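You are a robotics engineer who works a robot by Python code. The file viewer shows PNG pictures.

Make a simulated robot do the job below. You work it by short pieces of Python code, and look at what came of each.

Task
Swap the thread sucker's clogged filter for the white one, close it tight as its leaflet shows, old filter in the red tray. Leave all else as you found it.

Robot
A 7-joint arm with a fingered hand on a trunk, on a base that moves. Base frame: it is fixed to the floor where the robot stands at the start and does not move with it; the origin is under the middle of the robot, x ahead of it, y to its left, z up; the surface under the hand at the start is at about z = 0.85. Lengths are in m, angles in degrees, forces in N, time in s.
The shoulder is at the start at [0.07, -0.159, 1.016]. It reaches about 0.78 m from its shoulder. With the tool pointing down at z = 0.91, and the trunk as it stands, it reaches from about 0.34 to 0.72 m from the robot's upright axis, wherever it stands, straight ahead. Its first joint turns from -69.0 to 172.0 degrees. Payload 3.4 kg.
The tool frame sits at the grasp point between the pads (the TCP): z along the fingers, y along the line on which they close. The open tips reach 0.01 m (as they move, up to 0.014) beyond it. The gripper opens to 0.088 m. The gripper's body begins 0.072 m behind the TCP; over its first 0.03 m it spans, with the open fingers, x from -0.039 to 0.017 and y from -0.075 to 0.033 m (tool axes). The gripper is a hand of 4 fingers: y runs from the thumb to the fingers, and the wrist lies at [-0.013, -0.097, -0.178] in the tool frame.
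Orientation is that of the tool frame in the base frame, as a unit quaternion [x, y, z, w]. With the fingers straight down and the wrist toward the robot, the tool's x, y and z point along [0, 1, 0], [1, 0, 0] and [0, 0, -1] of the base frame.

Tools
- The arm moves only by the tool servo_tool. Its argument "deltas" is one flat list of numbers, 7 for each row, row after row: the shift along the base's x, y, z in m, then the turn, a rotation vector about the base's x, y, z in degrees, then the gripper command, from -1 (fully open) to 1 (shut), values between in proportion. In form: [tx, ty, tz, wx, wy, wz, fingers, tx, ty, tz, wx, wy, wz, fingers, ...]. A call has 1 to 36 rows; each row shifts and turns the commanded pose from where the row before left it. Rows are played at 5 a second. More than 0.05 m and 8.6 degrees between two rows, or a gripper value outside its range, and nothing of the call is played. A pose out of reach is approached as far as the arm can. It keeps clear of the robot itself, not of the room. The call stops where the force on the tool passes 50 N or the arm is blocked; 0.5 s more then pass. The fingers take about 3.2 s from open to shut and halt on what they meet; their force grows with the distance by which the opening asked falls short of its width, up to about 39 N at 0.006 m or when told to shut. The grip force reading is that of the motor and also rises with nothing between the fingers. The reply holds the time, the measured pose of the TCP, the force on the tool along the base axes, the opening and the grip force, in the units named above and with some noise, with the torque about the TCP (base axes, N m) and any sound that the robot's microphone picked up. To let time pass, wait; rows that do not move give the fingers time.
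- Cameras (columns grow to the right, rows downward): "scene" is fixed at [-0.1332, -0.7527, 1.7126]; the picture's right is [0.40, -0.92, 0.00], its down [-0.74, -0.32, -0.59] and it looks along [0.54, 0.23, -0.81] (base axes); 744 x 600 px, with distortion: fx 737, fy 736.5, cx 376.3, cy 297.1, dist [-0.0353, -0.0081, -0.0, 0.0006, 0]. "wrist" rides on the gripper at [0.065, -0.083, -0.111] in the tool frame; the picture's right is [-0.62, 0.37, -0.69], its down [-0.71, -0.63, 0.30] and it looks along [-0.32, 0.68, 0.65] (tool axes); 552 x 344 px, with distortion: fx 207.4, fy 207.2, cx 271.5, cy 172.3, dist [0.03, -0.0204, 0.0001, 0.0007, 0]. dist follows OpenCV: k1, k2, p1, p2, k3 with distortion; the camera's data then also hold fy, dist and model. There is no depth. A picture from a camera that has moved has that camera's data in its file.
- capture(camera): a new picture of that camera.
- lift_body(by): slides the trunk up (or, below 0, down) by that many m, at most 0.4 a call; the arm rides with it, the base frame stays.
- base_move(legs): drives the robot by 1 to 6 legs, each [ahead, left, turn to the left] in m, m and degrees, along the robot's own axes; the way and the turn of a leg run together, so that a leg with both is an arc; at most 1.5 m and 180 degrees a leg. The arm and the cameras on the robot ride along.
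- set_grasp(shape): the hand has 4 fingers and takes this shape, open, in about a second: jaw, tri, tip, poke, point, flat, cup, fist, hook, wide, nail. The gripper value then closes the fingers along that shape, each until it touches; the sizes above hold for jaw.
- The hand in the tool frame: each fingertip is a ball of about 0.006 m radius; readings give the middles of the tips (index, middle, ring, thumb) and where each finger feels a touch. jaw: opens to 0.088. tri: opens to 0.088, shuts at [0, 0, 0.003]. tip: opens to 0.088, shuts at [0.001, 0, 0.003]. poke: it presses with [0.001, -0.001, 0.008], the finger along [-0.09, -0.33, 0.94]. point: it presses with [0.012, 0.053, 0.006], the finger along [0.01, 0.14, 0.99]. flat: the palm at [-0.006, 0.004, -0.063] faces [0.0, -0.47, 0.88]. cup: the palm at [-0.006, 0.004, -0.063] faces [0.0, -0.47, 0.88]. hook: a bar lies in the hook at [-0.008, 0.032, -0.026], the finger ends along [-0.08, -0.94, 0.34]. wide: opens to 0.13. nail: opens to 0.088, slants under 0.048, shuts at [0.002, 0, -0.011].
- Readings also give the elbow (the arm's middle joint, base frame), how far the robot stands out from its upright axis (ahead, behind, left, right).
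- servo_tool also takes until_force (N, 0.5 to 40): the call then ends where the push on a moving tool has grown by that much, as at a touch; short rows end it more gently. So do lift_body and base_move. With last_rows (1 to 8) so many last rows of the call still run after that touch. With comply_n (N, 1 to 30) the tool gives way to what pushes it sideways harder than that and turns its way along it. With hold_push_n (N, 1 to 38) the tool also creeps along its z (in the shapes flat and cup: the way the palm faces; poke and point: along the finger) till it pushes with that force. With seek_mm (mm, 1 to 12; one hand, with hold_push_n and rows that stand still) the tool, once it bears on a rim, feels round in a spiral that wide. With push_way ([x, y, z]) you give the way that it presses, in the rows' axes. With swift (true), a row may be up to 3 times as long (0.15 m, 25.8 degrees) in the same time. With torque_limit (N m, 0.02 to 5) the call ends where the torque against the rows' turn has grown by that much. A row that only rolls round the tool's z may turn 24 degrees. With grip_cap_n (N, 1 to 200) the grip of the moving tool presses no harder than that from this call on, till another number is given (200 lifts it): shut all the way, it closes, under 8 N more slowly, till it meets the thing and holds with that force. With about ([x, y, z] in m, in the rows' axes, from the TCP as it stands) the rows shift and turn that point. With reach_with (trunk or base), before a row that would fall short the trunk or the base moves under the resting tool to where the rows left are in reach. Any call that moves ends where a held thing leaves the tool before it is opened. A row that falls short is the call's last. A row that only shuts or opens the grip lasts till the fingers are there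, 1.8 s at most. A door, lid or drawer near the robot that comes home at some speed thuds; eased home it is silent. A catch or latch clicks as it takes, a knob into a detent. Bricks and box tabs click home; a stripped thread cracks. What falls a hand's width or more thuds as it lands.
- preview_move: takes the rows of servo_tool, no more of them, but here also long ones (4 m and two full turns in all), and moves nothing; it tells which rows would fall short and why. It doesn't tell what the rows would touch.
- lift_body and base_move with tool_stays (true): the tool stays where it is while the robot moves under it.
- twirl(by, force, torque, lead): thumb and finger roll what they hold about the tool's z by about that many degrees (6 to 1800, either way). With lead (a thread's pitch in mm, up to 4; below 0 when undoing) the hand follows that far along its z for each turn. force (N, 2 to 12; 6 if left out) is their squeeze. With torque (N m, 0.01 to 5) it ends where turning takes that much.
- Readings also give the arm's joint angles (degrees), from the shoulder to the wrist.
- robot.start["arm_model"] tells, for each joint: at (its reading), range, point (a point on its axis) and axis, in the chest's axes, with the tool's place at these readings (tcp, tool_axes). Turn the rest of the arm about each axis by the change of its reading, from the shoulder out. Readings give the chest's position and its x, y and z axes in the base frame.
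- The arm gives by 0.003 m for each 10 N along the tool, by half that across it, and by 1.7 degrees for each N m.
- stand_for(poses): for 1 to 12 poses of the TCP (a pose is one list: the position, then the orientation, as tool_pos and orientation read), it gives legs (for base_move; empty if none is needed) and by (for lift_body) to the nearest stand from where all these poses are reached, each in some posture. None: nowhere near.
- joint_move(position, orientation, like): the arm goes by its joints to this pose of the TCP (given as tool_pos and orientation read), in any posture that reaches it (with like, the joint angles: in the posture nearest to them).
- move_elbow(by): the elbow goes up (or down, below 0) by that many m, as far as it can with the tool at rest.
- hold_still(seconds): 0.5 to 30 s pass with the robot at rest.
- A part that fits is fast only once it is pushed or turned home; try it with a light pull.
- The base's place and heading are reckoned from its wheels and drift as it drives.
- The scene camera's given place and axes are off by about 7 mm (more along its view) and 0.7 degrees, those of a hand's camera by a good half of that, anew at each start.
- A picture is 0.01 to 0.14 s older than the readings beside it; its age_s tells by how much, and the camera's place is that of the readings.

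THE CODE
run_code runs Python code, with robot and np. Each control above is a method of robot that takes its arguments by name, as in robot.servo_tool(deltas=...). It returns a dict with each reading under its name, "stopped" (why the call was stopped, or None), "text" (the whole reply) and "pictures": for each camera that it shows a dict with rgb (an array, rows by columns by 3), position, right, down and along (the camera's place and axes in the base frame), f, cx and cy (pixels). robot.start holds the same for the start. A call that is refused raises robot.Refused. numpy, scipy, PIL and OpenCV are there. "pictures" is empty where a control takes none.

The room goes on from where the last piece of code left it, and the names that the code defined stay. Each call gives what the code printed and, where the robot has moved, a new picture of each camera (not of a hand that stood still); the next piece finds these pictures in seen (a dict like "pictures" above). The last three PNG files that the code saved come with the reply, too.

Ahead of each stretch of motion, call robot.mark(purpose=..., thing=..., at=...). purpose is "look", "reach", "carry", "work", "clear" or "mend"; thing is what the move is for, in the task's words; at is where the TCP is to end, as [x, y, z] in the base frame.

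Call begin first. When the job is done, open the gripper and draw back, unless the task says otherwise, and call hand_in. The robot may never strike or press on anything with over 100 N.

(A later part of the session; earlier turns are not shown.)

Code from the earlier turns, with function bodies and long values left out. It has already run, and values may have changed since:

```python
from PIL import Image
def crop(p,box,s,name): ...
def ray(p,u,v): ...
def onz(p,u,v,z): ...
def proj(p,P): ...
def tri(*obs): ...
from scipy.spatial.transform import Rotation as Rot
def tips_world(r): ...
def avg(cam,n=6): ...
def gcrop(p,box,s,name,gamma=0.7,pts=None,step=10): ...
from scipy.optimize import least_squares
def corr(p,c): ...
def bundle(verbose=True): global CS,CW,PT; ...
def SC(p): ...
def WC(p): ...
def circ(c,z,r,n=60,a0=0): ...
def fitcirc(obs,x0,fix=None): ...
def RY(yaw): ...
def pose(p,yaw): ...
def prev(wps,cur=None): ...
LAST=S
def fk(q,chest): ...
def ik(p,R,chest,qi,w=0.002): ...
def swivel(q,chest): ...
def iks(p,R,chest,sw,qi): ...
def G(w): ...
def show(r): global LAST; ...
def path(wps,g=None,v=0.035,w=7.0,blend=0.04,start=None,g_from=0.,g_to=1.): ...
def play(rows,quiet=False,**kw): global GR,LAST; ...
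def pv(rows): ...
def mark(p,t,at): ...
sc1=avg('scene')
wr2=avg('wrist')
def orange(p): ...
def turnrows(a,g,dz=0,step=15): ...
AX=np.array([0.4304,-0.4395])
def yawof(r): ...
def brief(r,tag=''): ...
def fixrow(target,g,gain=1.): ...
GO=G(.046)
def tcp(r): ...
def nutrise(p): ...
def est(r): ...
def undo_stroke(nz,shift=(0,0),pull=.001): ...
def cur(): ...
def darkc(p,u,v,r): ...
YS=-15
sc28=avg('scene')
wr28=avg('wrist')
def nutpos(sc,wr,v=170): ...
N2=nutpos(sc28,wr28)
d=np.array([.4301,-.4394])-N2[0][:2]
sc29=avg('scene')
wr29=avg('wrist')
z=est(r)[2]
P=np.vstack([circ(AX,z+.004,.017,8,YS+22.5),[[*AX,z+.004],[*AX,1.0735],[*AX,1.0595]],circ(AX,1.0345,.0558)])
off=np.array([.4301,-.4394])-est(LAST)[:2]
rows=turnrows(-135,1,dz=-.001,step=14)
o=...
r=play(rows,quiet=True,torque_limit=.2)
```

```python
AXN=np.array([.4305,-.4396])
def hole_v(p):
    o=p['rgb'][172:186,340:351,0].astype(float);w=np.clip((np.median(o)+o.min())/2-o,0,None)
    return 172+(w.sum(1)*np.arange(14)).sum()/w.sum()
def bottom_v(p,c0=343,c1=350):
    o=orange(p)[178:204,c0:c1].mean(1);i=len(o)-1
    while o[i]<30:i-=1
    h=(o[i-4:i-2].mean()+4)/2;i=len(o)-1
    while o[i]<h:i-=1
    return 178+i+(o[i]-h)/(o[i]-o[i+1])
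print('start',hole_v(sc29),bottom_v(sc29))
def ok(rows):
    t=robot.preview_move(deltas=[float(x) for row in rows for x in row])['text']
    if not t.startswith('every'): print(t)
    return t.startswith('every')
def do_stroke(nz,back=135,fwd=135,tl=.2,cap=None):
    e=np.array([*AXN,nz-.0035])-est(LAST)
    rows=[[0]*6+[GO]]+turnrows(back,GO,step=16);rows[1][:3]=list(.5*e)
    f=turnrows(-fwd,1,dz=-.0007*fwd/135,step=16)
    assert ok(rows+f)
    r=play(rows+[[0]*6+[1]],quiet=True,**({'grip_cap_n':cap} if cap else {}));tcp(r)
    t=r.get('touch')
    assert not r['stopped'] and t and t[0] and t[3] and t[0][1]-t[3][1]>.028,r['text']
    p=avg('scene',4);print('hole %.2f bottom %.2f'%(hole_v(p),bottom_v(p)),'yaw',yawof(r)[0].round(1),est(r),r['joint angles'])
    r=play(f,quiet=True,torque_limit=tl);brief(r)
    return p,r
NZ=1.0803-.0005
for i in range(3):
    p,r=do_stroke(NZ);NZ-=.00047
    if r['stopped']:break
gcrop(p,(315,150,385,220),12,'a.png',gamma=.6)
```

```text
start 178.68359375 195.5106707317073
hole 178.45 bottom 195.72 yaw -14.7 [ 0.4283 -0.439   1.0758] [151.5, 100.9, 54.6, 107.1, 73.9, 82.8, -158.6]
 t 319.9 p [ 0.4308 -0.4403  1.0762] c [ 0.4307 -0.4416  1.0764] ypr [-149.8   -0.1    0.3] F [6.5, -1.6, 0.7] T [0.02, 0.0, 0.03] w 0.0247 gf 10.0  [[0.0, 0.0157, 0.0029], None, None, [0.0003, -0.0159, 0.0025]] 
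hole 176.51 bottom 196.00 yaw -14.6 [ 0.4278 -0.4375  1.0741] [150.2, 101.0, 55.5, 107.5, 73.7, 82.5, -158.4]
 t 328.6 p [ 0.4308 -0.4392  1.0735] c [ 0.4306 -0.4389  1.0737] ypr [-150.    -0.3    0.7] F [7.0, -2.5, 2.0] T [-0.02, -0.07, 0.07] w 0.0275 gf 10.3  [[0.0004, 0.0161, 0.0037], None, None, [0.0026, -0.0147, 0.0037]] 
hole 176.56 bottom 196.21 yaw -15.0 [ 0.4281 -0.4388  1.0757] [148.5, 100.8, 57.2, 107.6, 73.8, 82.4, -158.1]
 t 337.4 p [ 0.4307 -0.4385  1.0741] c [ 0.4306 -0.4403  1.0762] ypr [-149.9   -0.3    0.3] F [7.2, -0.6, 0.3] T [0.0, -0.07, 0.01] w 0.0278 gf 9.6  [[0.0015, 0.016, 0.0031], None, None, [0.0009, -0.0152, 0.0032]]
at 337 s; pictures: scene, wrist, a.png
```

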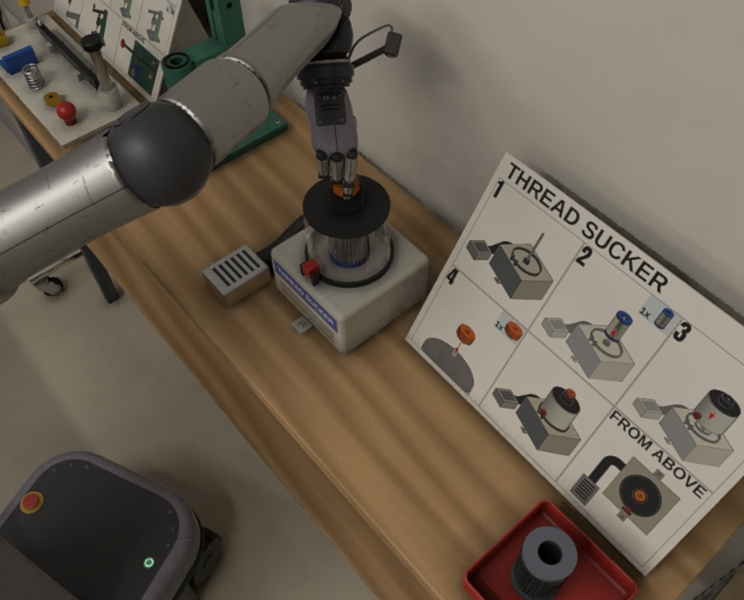

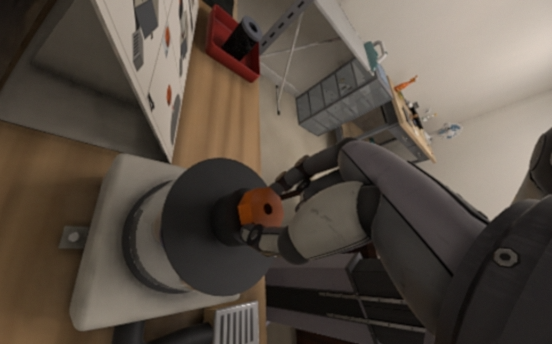

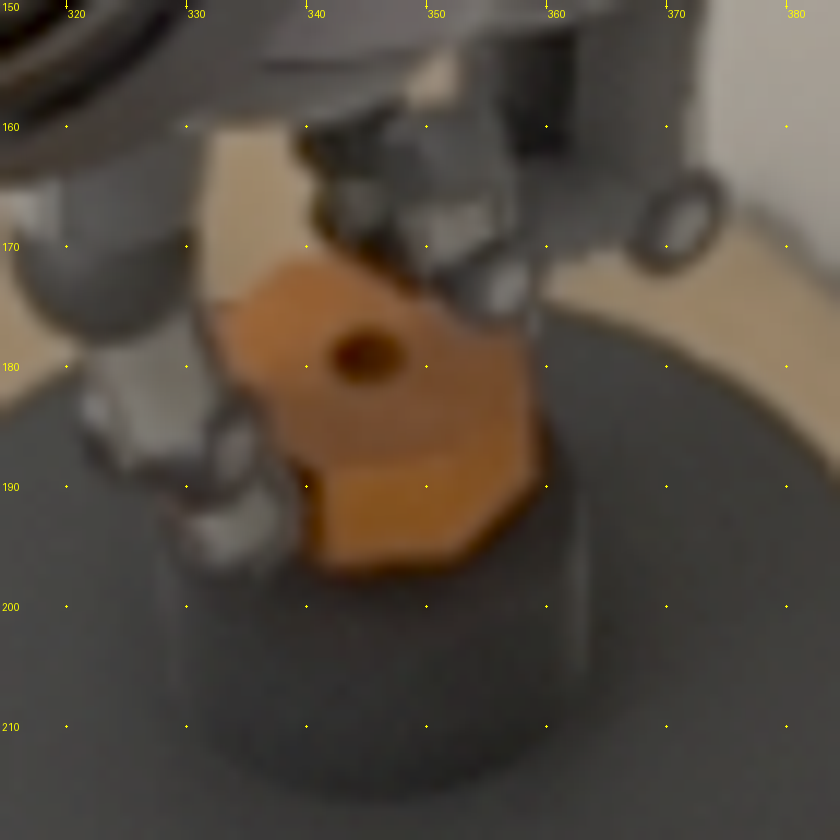

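```python
ERR=np.array([.0018,-.0009,0.0003])
def do_stroke(nz,back=135,fwd=135,tl=.2,cap=None,step=16):
    global ERR
    rows=[[0]*6+[GO]]+turnrows(back,GO,step=16);rows[1][:3]=list(ERR)
    f=turnrows(-fwd,1,dz=-.0005*fwd/135,step=step)
    assert ok(rows+turnrows(-fwd,1,step=16))
    r=play(rows+[[0]*6+[1]],quiet=True,**({'grip_cap_n':cap} if cap else {}))
    ERR=.35*(np.array([*AXN,nz-.003])-est(r))
    t=r.get('touch')
    assert not r['stopped'] and t and t[0] and t[3] and t[0][1]-t[3][1]>.028,r['text']
    p=avg('scene',4);print('bottom %.2f'%bottom_v(p),'yaw',yawof(r)[0].round(1),est(r),r['finger_force'])
    r=play(f,quiet=True,torque_limit=tl);brief(r)
    return p,r
for i in range(6):
    p,r=do_stroke(NZ);NZ-=.00047
    if r['stopped']:break
gcrop(p,(315,150,385,220),12,'a.png',gamma=.6)
```

```text
bottom 196.52 yaw -15.0 [ 0.429  -0.4388  1.0755] 9.5
 t 345.9 p [ 0.4319 -0.439   1.0733] c [ 0.43   -0.4395  1.0744] ypr [-150.3   -0.     0.4] F [3.9, -1.1, 2.5] T [-0.01, -0.04, 0.03] w 0.0292 gf 9.9  [[0.0003, 0.0167, 0.0032], None, None, [0.0012, -0.0153, 0.0027]] 
bottom 196.78 yaw -15.0 [ 0.4296 -0.4397  1.0738] 10.1
 t 354.1 p [ 0.4329 -0.439   1.073 ] c [ 0.4307 -0.4401  1.0745] ypr [-149.8   -0.1   -0.1] F [2.3, -1.3, 0.9] T [0.02, -0.01, 0.01] w 0.0264 gf 9.7  [[0.0001, 0.0174, 0.0029], None, None, [0.001, -0.0149, 0.003]] 
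bottom 197.08 yaw -14.7 [ 0.4305 -0.4391  1.0728] 9.7
 t 362.1 p [ 0.4314 -0.4395  1.0718] c [ 0.4313 -0.4404  1.0738] ypr [-150.3   -0.1    0.3] F [0.3, -3.3, 1.3] T [0.02, -0.02, 0.05] w 0.0269 gf 10.2  [[0.0009, 0.0157, 0.0028], None, None, [0.0016, -0.0149, 0.0022]] 
bottom 197.41 yaw -15.1 [ 0.4304 -0.4397  1.074 ] 9.9
 t 369.9 p [ 0.4323 -0.4403  1.0729] c [ 0.4313 -0.4407  1.0744] ypr [-150.1    0.1    0.4] F [-0.2, -2.2, 0.4] T [0.01, -0.02, 0.06] w 0.0271 gf 9.9  [[-0.0004, 0.0156, 0.0032], None, None, [0.0022, -0.0166, 0.0022]] 
bottom 197.63 yaw -15.1 [ 0.4313 -0.4397  1.0731] 9.7
 t 377.9 p [ 0.4315 -0.4396  1.0714] c [ 0.4296 -0.4408  1.0726] ypr [-150.1   -0.2    0.4] F [0.1, -2.2, 2.6] T [0.01, 0.02, -0.01] w 0.0256 gf 10.1  [[-0.0001, 0.0159, 0.0039], None, None, [0.0006, -0.0164, 0.002]] 
bottom 197.92 yaw -15.0 [ 0.431  -0.4398  1.0719] 9.8
 t 385.7 p [ 0.4308 -0.4387  1.0704] c [ 0.4291 -0.4396  1.0706] ypr [-150.    -0.2    0.1] F [-0.5, -1.8, 0.5] T [-0.01, 0.0, 0.03] w 0.0285 gf 9.9  [[0.0011, 0.0158, 0.0024], None, None, [0.0014, -0.0157, 0.0029]]
at 386 s; pictures: scene, wrist, a.png
```

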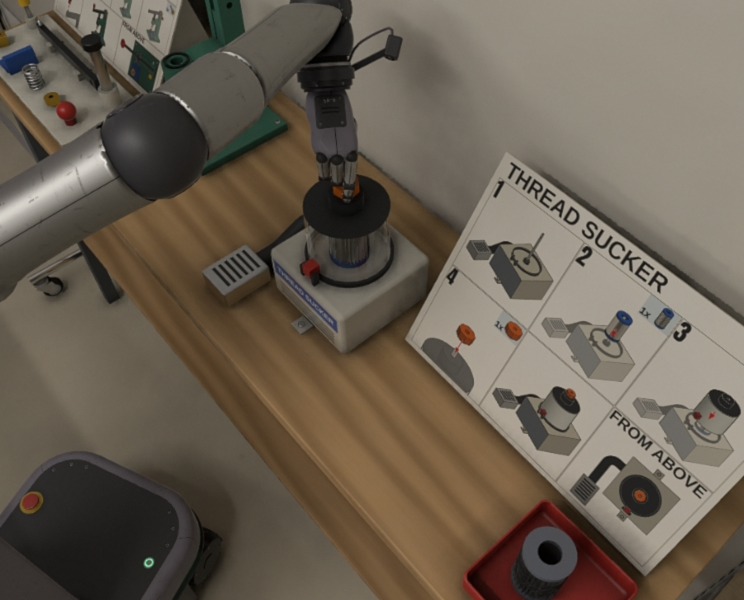

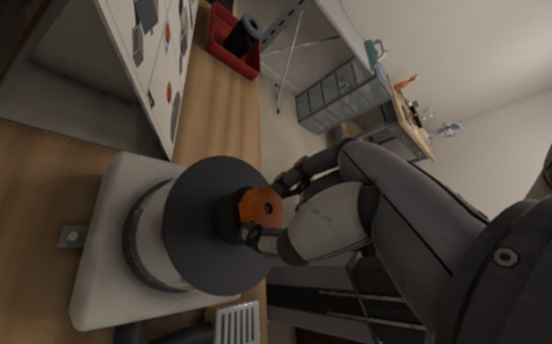

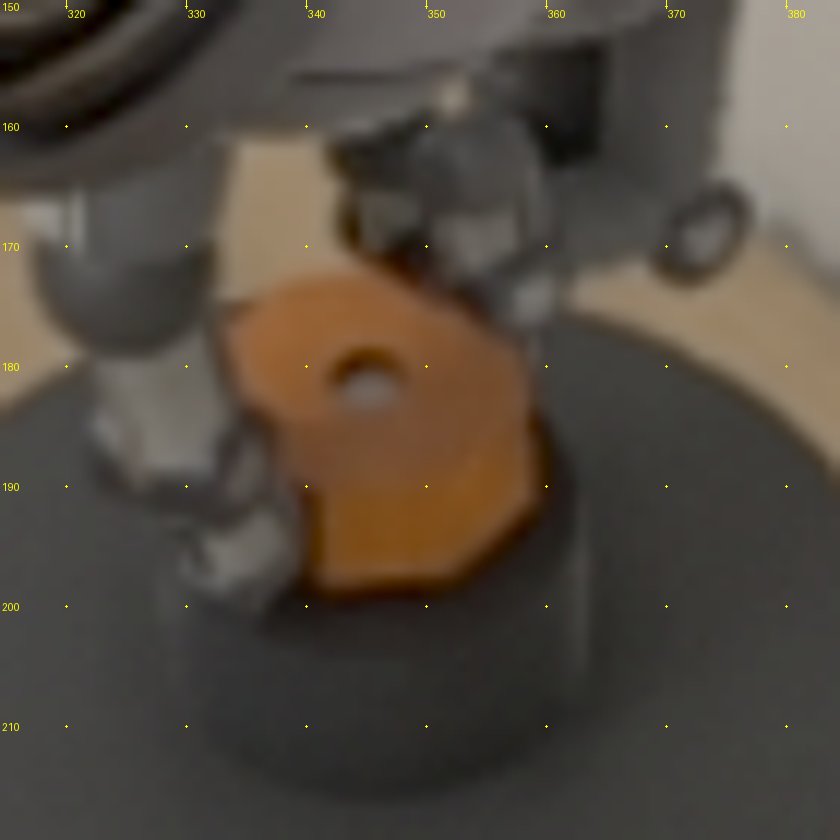

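```python
p,r=do_stroke(NZ,tl=.25,cap=22,step=6);print(r['text'])
sc30=avg('scene');wr30=avg('wrist')
a_=np.hstack([q['rgb'][160:215,320:370] for q in (sc1,p,sc30)]);crop((255*(a_/255.)**.6).astype(np.uint8),(0,0,150,55),10,'a.png')
gcrop(wr30,(215,165,305,260),10,'b.png',gamma=.6)
```

```text
bottom 198.27 yaw -14.7 [ 0.4307 -0.4394  1.0701] 21.8
 t 396.3 p [ 0.4314 -0.4412  1.0688] c [ 0.4304 -0.4412  1.0699] ypr [-149.7   -0.1    0.3] F [1.8, -2.9, 0.1] T [-0.08, 0.02, 0.15] w 0.0228 gf 22.3  [[0.0002, 0.0157, 0.0032], None, None, [-0.0019, -0.015, 0.0014]] 
time: 396.3
tool_pos: [0.4314, -0.4412, 1.0688]
orientation: [0.867, -0.498, 0.002, 0.002]
force: [1.8, -2.9, 0.1]
wrist_torque: [-0.08, 0.02, 0.15]
width: 0.0228
finger_force: 22.3
shape: tip
fingertips: [[0.0004, 0.0192, 0.0031], [-0.0066, -0.0028, -0.0496], [-0.0212, -0.0035, -0.055], [-0.0025, -0.0191, 0.0021]]
touch: [[0.0002, 0.0157, 0.0032], -, -, [-0.0019, -0.015, 0.0014]]
joint angles: [140.6, 46.3, 20.0, 71.9, 111.3, 109.2, -31.3]
elbow: [0.2172, -0.3538, 1.2956]
joints allow a turn about the tool's z of: [50.0, -140.0]
trunk travel left (down, up): [-0.78, 0.06]
robot x, y, heading: [0.0032, -0.0007, 0.0]
stands out: [0.568, 0.225, 0.227, 0.473]
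chest position: [0.002, -0.0027, 1.1569]
chest axes: [[1.0, 0.0, -0.0014], [0.0, 1.0, 0.0031], [0.0014, -0.0031, 1.0]]
at 396 s; pictures: scene, wrist, a.png, b.png
```

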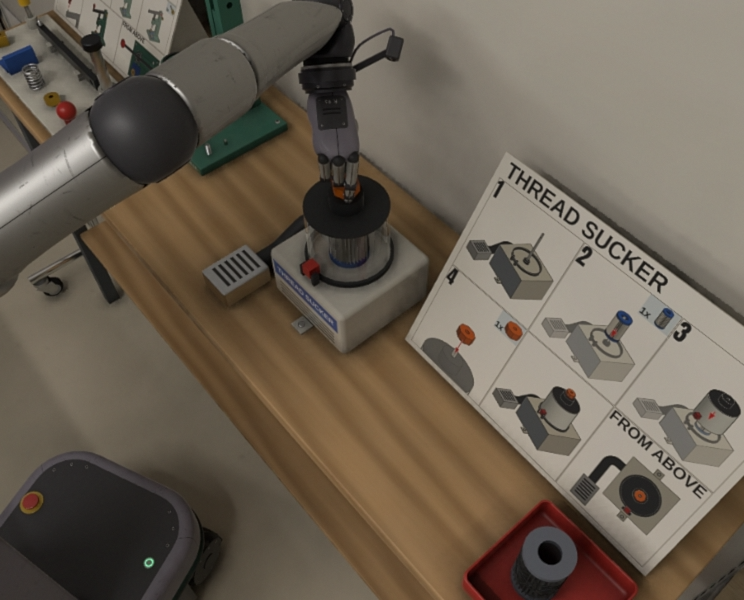

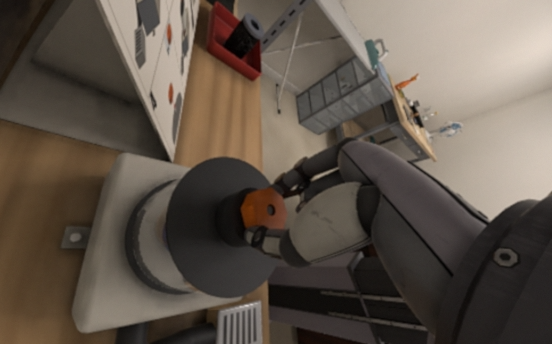

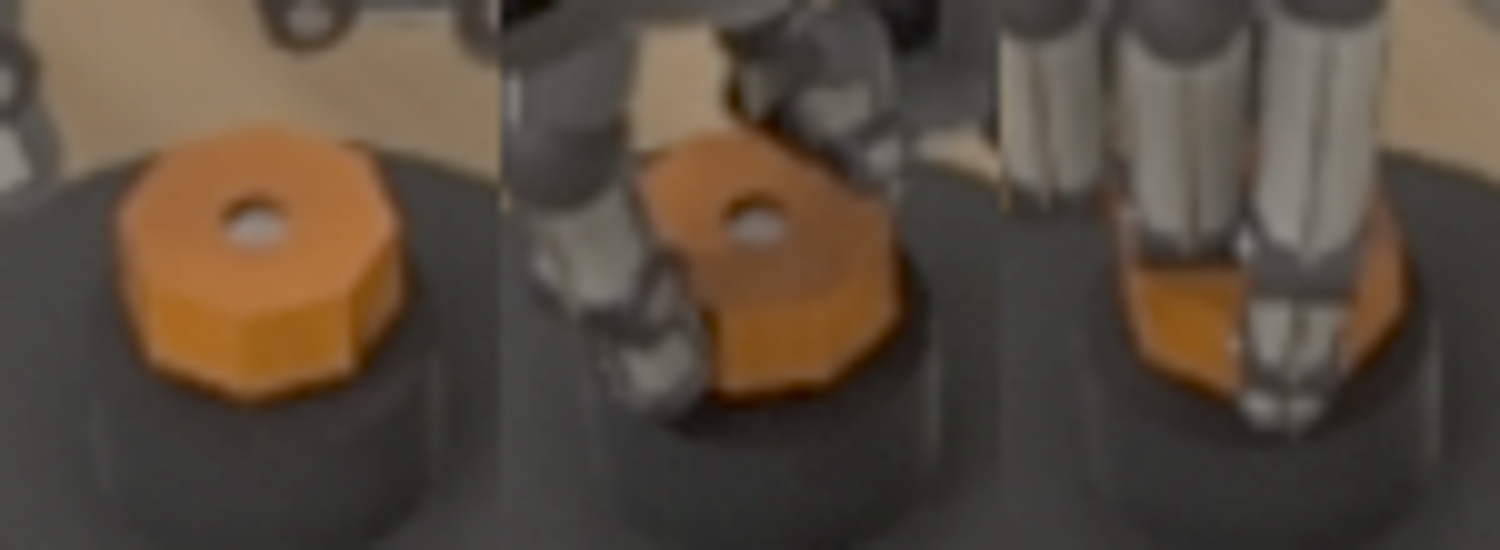

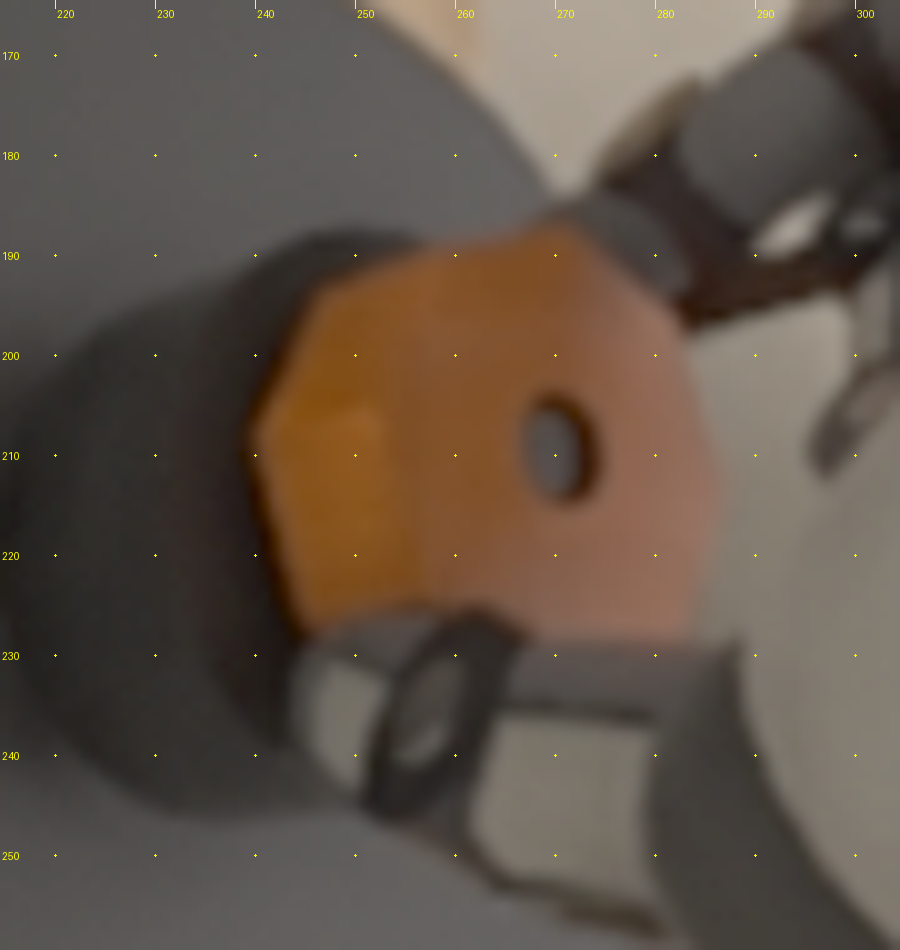

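```python
rows=[[0,0,0,0,0,-3,1]]*10
assert ok(rows)
r=play(rows,quiet=True,torque_limit=.22);brief(r);print(r['text'])
sc31=avg('scene');wr31=avg('wrist')
a_=np.hstack([q['rgb'][160:215,320:370] for q in (sc1,sc30,sc31)]);crop((255*(a_/255.)**.6).astype(np.uint8),(0,0,150,55),10,'a.png')
gcrop(wr31,(215,165,305,260),10,'b.png',gamma=.6)
```

```text
t 399.8 p [ 0.432  -0.4403  1.0703] c [ 0.4304 -0.4392  1.0707] ypr [-178.5    0.1   -0.1] F [-0.4, -1.7, 0.9] T [-0.06, 0.0, 0.39] w 0.0216 gf 22.1 stopped in row 10: the torque grew by the amount asked; the commanded pose is now the measured one [[-0.0011, 0.0157, 0.0034], None, None, [-0.0002, -0.0163, 0.0018]] 
time: 399.8
tool_pos: [0.432, -0.4403, 1.0703]
orientation: [0.717, -0.698, 0.0, -0.001]
force: [-0.4, -1.7, 0.9]
wrist_torque: [-0.06, 0.0, 0.39]
width: 0.0216
finger_force: 22.1
shape: tip
fingertips: [[-0.0005, 0.0179, 0.0026], [-0.0066, -0.0028, -0.0496], [-0.0212, -0.0035, -0.055], [-0.0016, -0.0197, 0.0018]]
touch: [[-0.0011, 0.0157, 0.0034], -, -, [-0.0002, -0.0163, 0.0018]]
joint angles: [133.1, 38.7, 9.7, 54.2, 135.1, 113.0, -18.0]
elbow: [0.253, -0.3303, 1.288]
joints allow a turn about the tool's z of: [20.0, -90.0]
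trunk travel left (down, up): [-0.78, 0.06]
robot x, y, heading: [0.0032, -0.0007, 0.0]
stands out: [0.583, 0.225, 0.227, 0.522]
chest position: [0.0005, -0.0014, 1.1572]
chest axes: [[1.0, 0.0, -0.0004], [0.0, 1.0, 0.0021], [0.0004, -0.0021, 1.0]]
stopped in row 10: the torque grew by the amount asked; the commanded pose is now the measured one
at 400 s; pictures: scene, wrist, a.png, b.png
```

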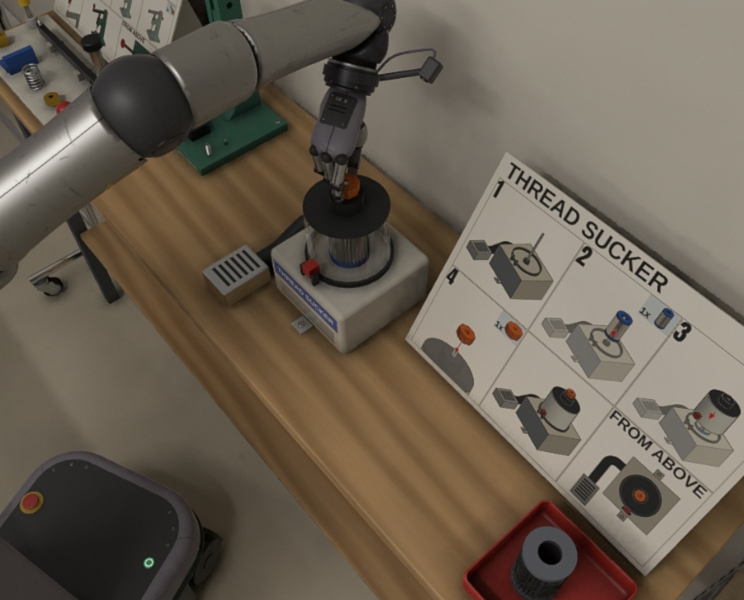

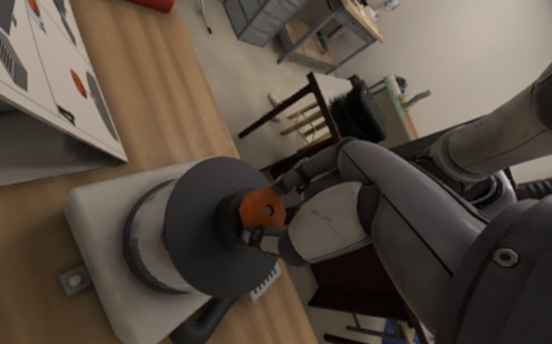

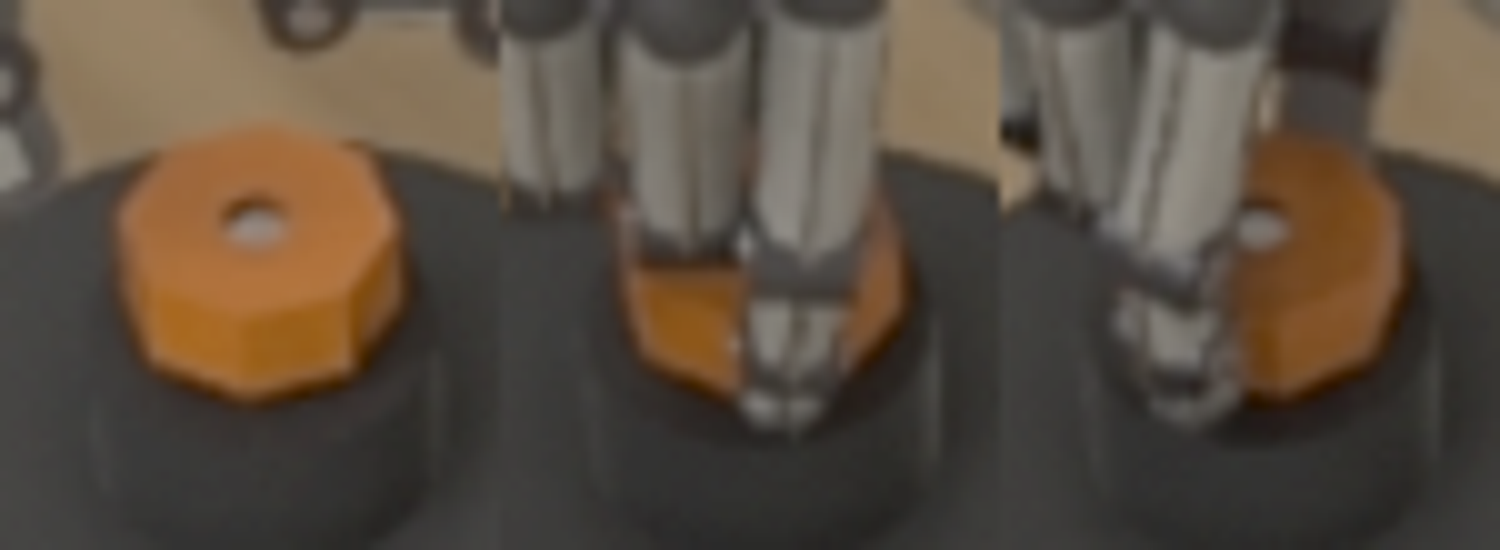

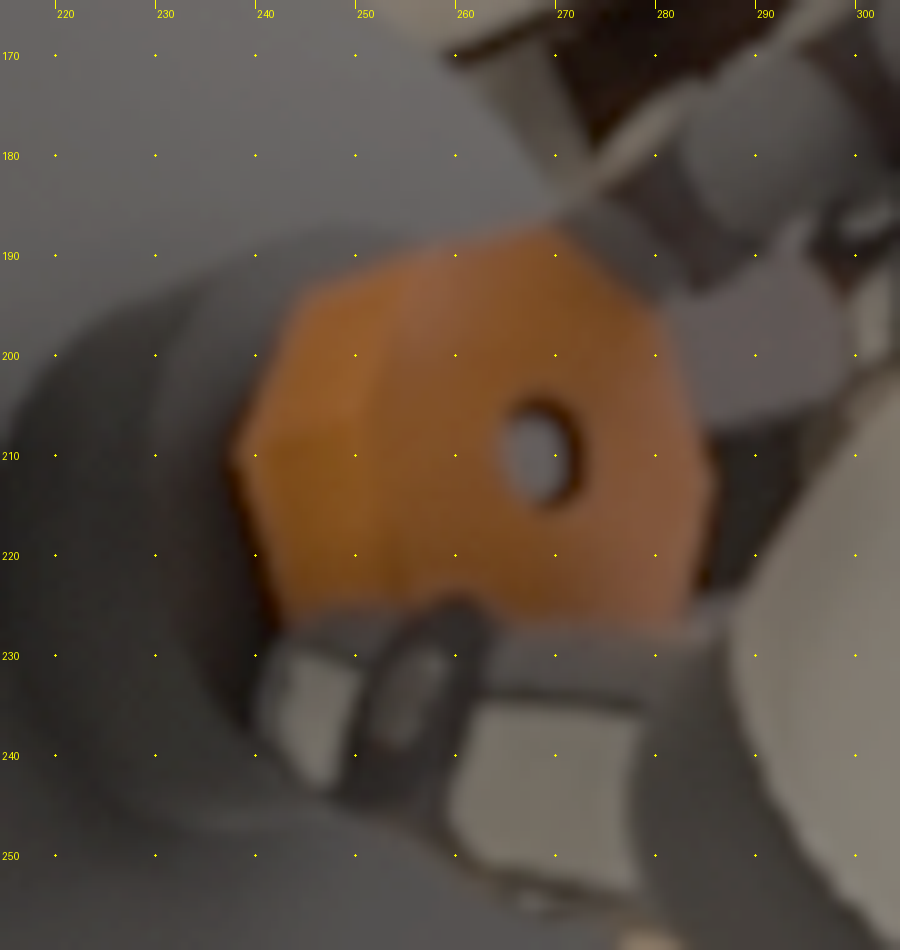

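```python
sc31=avg('scene',16);wr31=avg('wrist',12)
for n,q in (('orig',sc1),('before last stroke',p),('now',sc31)):
    a=q['rgb'][176:188,345:347].astype(float).mean(1)
    print(n,'R',(a[:,0]/a[0,0]).round(2),'B',a[:,2].round())
a_=np.hstack([wr2['rgb'][196:222,257:283],wr30['rgb'][197:223,258:284],wr31['rgb'][197:223,256:282]]);crop((255*(a_/255.)**.5).astype(np.uint8),(0,0,78,26),18,'a.png')
a_=np.hstack([q['rgb'][172:190,336:354] for q in (sc1,p,sc31)]);crop((255*(a_/255.)**.6).astype(np.uint8),(0,0,54,18),26,'b.png')
def edges(q,us):
    return [(u,bottom_v(q,u,u+1)) for u in us]
def fitnut(q,us,a0):
    E=edges(q,us);cam=SC(q)
    def res(x):
        V=proj(cam,circ([.4301,-.4394],x[0],.017,8,x[1]));V=V[V[:,1]>V[:,1].mean()-3];V=V[np.argsort(V[:,0])]
        return [np.interp(u,V[:,0],V[:,1])-v for u,v in E]
    s=least_squares(res,[1.06,a0],x_scale=[.001,5]);return s.x,np.std(s.fun).round(2)
print(fitnut(sc1,range(336,355),-21),fitnut(sc1,range(345,355),-21),fitnut(p,range(345,356),5),fitnut(sc31,range(345,356),-11))
```

```text
orig R [1.   1.   0.95 0.74 0.5  0.66 0.83 0.89 0.93 0.98 1.07 1.14] B [22. 24. 26. 17. 12. 48. 74. 70. 49. 30. 24. 25.]
before last stroke R [1.   1.01 0.94 0.63 0.46 0.64 0.8  0.82 0.71 0.67 0.69 0.72] B [19. 20. 20.  6.  6. 34. 53. 50. 30. 18. 14. 14.]
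now R [1.   1.05 1.07 0.86 0.59 0.98 1.35 1.38 1.2  0.93 0.97 1.03] B [12. 10. 14. 10.  7. 37. 60. 59. 40. 16. 10. 10.]
(array([  1.0621, -23.8895]), np.float64(0.08)) (array([  1.062 , -24.4044]), np.float64(0.05)) (array([1.0625, 7.9686]), np.float64(0.13)) (array([  1.062 , -10.2619]), np.float64(0.15))
at 400 s; pictures: a.png, b.png
```

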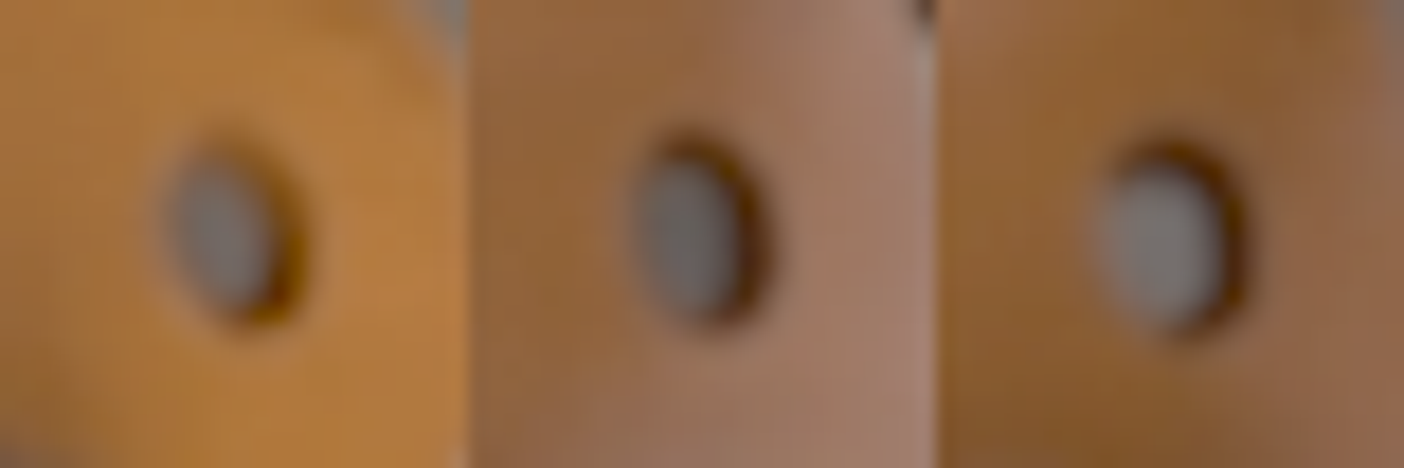

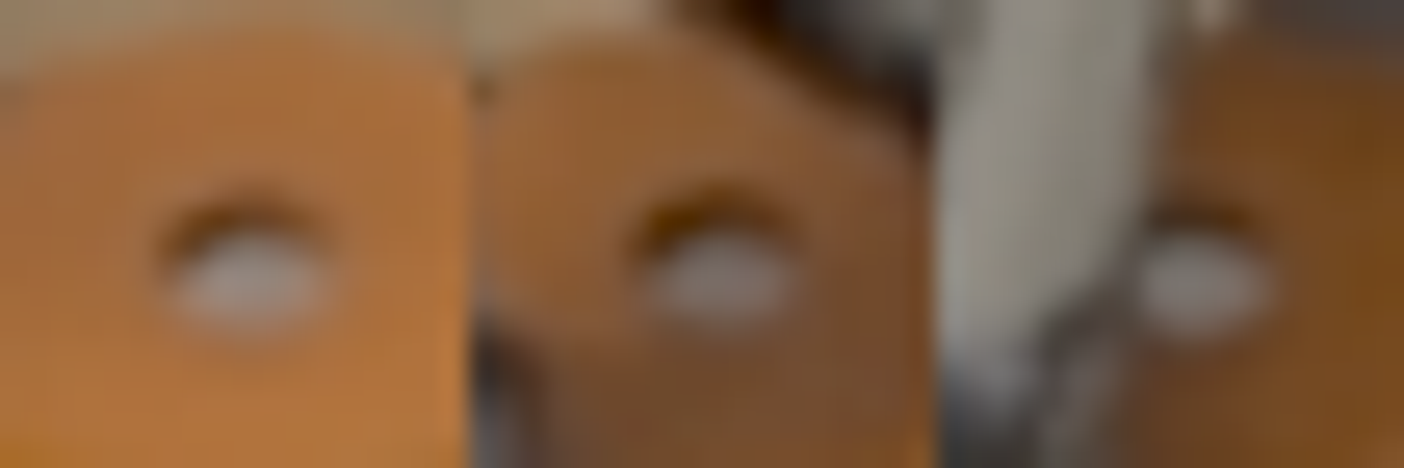

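```python
c=est(LAST)
END=(.33,-.42,1.16)
rows=None
for y1,y2 in ((-172,-120),(-165,-100),(-175,-150)):
    GR=G(.052)
    rr=[[0]*6+[G(.052)]]+path([((*c[:2],1.125),y1),(END,y2)],g=-1,blend=[.025],start=cur())
    if ok(rr): rows=rr;break
assert rows
mark('clear','orange nut of the thread sucker',END)
r=play(rows)
sc32=avg('scene')
a_=np.hstack([q['rgb'][160:300,285:410] for q in (sc1,sc32)]);crop((255*(a_/255.)**.7).astype(np.uint8),(0,0,250,140),6,'a.png')
print(fitnut(sc1,range(336,355),-21),fitnut(sc32,range(337,356),-11))
d=np.abs(sc32['rgb'].astype(float)-sc1['rgb']).max(2);Image.fromarray(np.clip(d*4,0,255).astype(np.uint8)).save('b.png')
```

```text
time: 403.6
tool_pos: [0.3287, -0.4188, 1.1607]
orientation: [0.965, -0.262, 0.003, 0.0]
force: [0.1, 0.7, 0.2]
wrist_torque: [-0.02, -0.03, 0.01]
width: 0.0799
finger_force: 0.0
shape: tip
fingertips: [[0.0, 0.0475, 0.0028], [-0.007, -0.004, -0.0404], [-0.0205, -0.0055, -0.0471], [-0.0004, -0.0501, 0.001]]
joint angles: [169.7, -3.1, -34.9, 106.8, 148.8, 66.9, -80.9]
elbow: [0.1419, -0.1589, 1.4284]
joints allow a turn about the tool's z of: [110.0, -20.0]
trunk travel left (down, up): [-0.78, 0.06]
robot x, y, heading: [0.0032, -0.0007, 0.0]
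stands out: [0.457, 0.225, 0.227, 0.47]
chest position: [0.0004, -0.0012, 1.1567]
chest axes: [[1.0, 0.0, -0.0002], [0.0, 1.0, 0.0011], [0.0002, -0.0011, 1.0]]
yaw,pitch,roll [-120.38    0.09    0.33]
(array([  1.0621, -23.8895]), np.float64(0.08)) (array([ 1.062 , -9.5405]), np.float64(0.11))
at 405 s; pictures: scene, wrist, a.png, b.png
```

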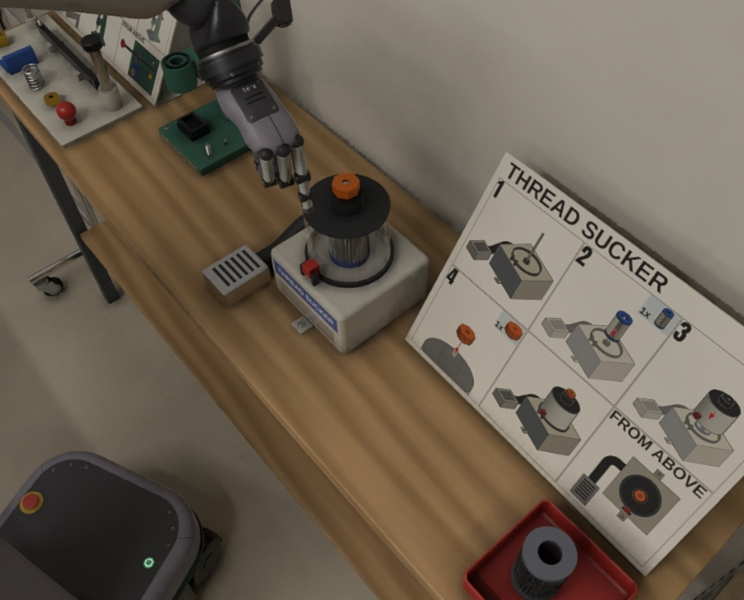

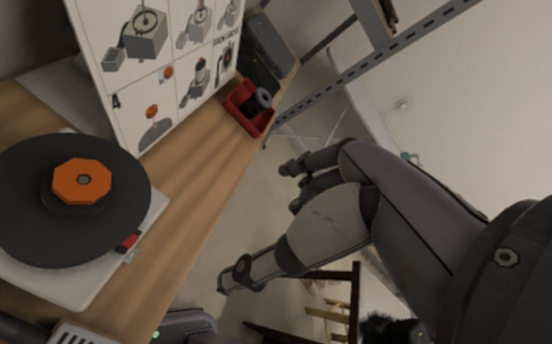

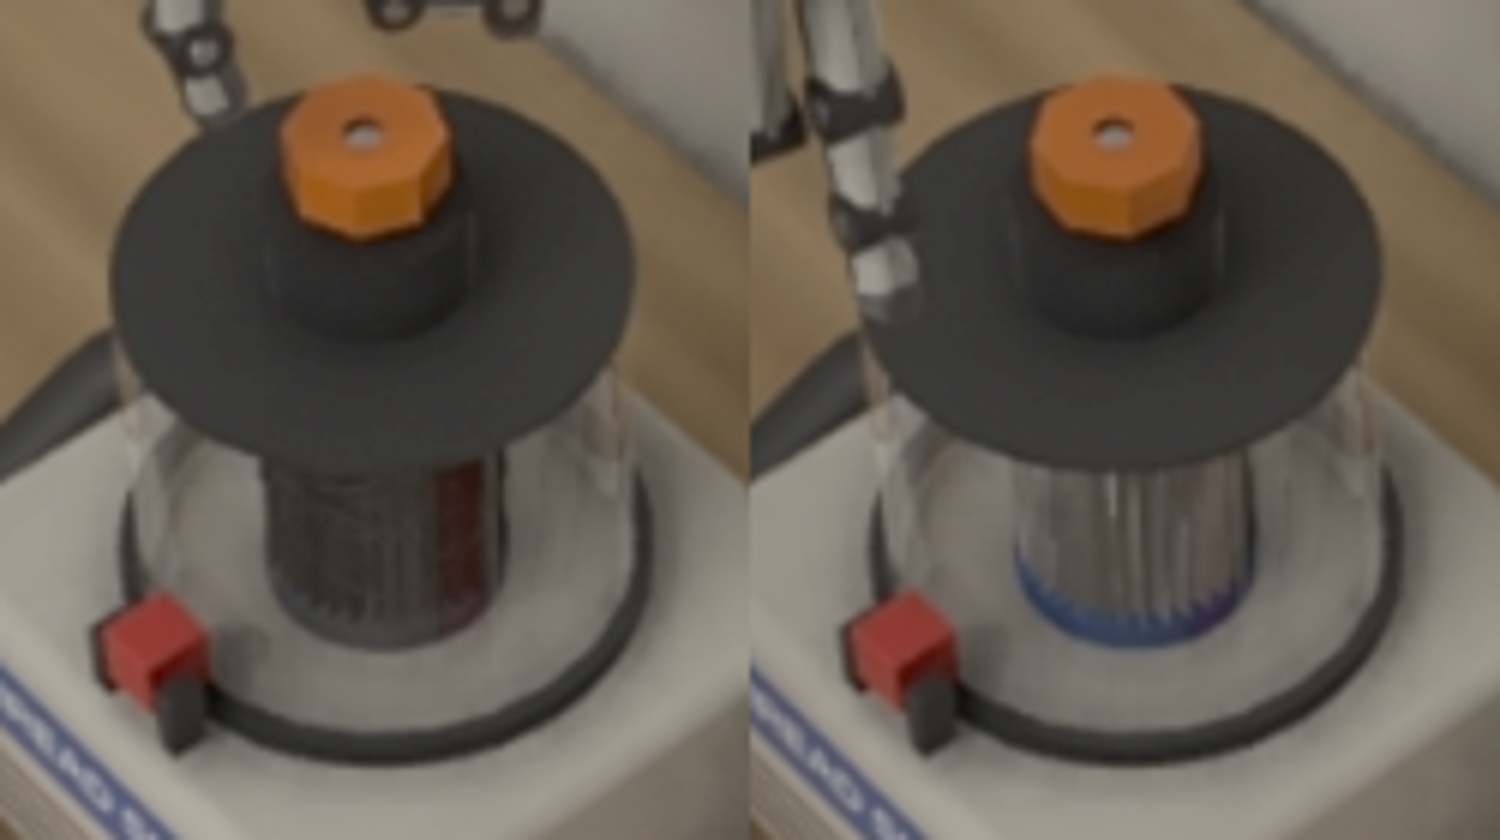

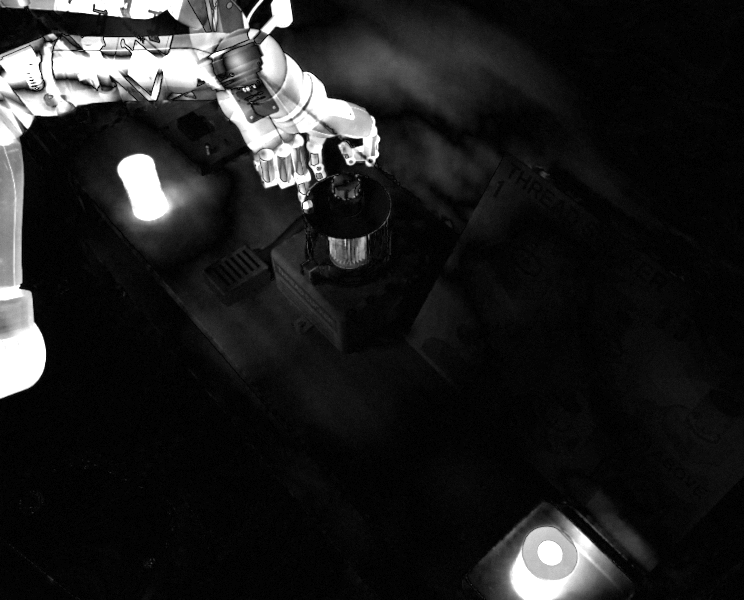

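Request:
hand_in()

```text
Handed in.
```

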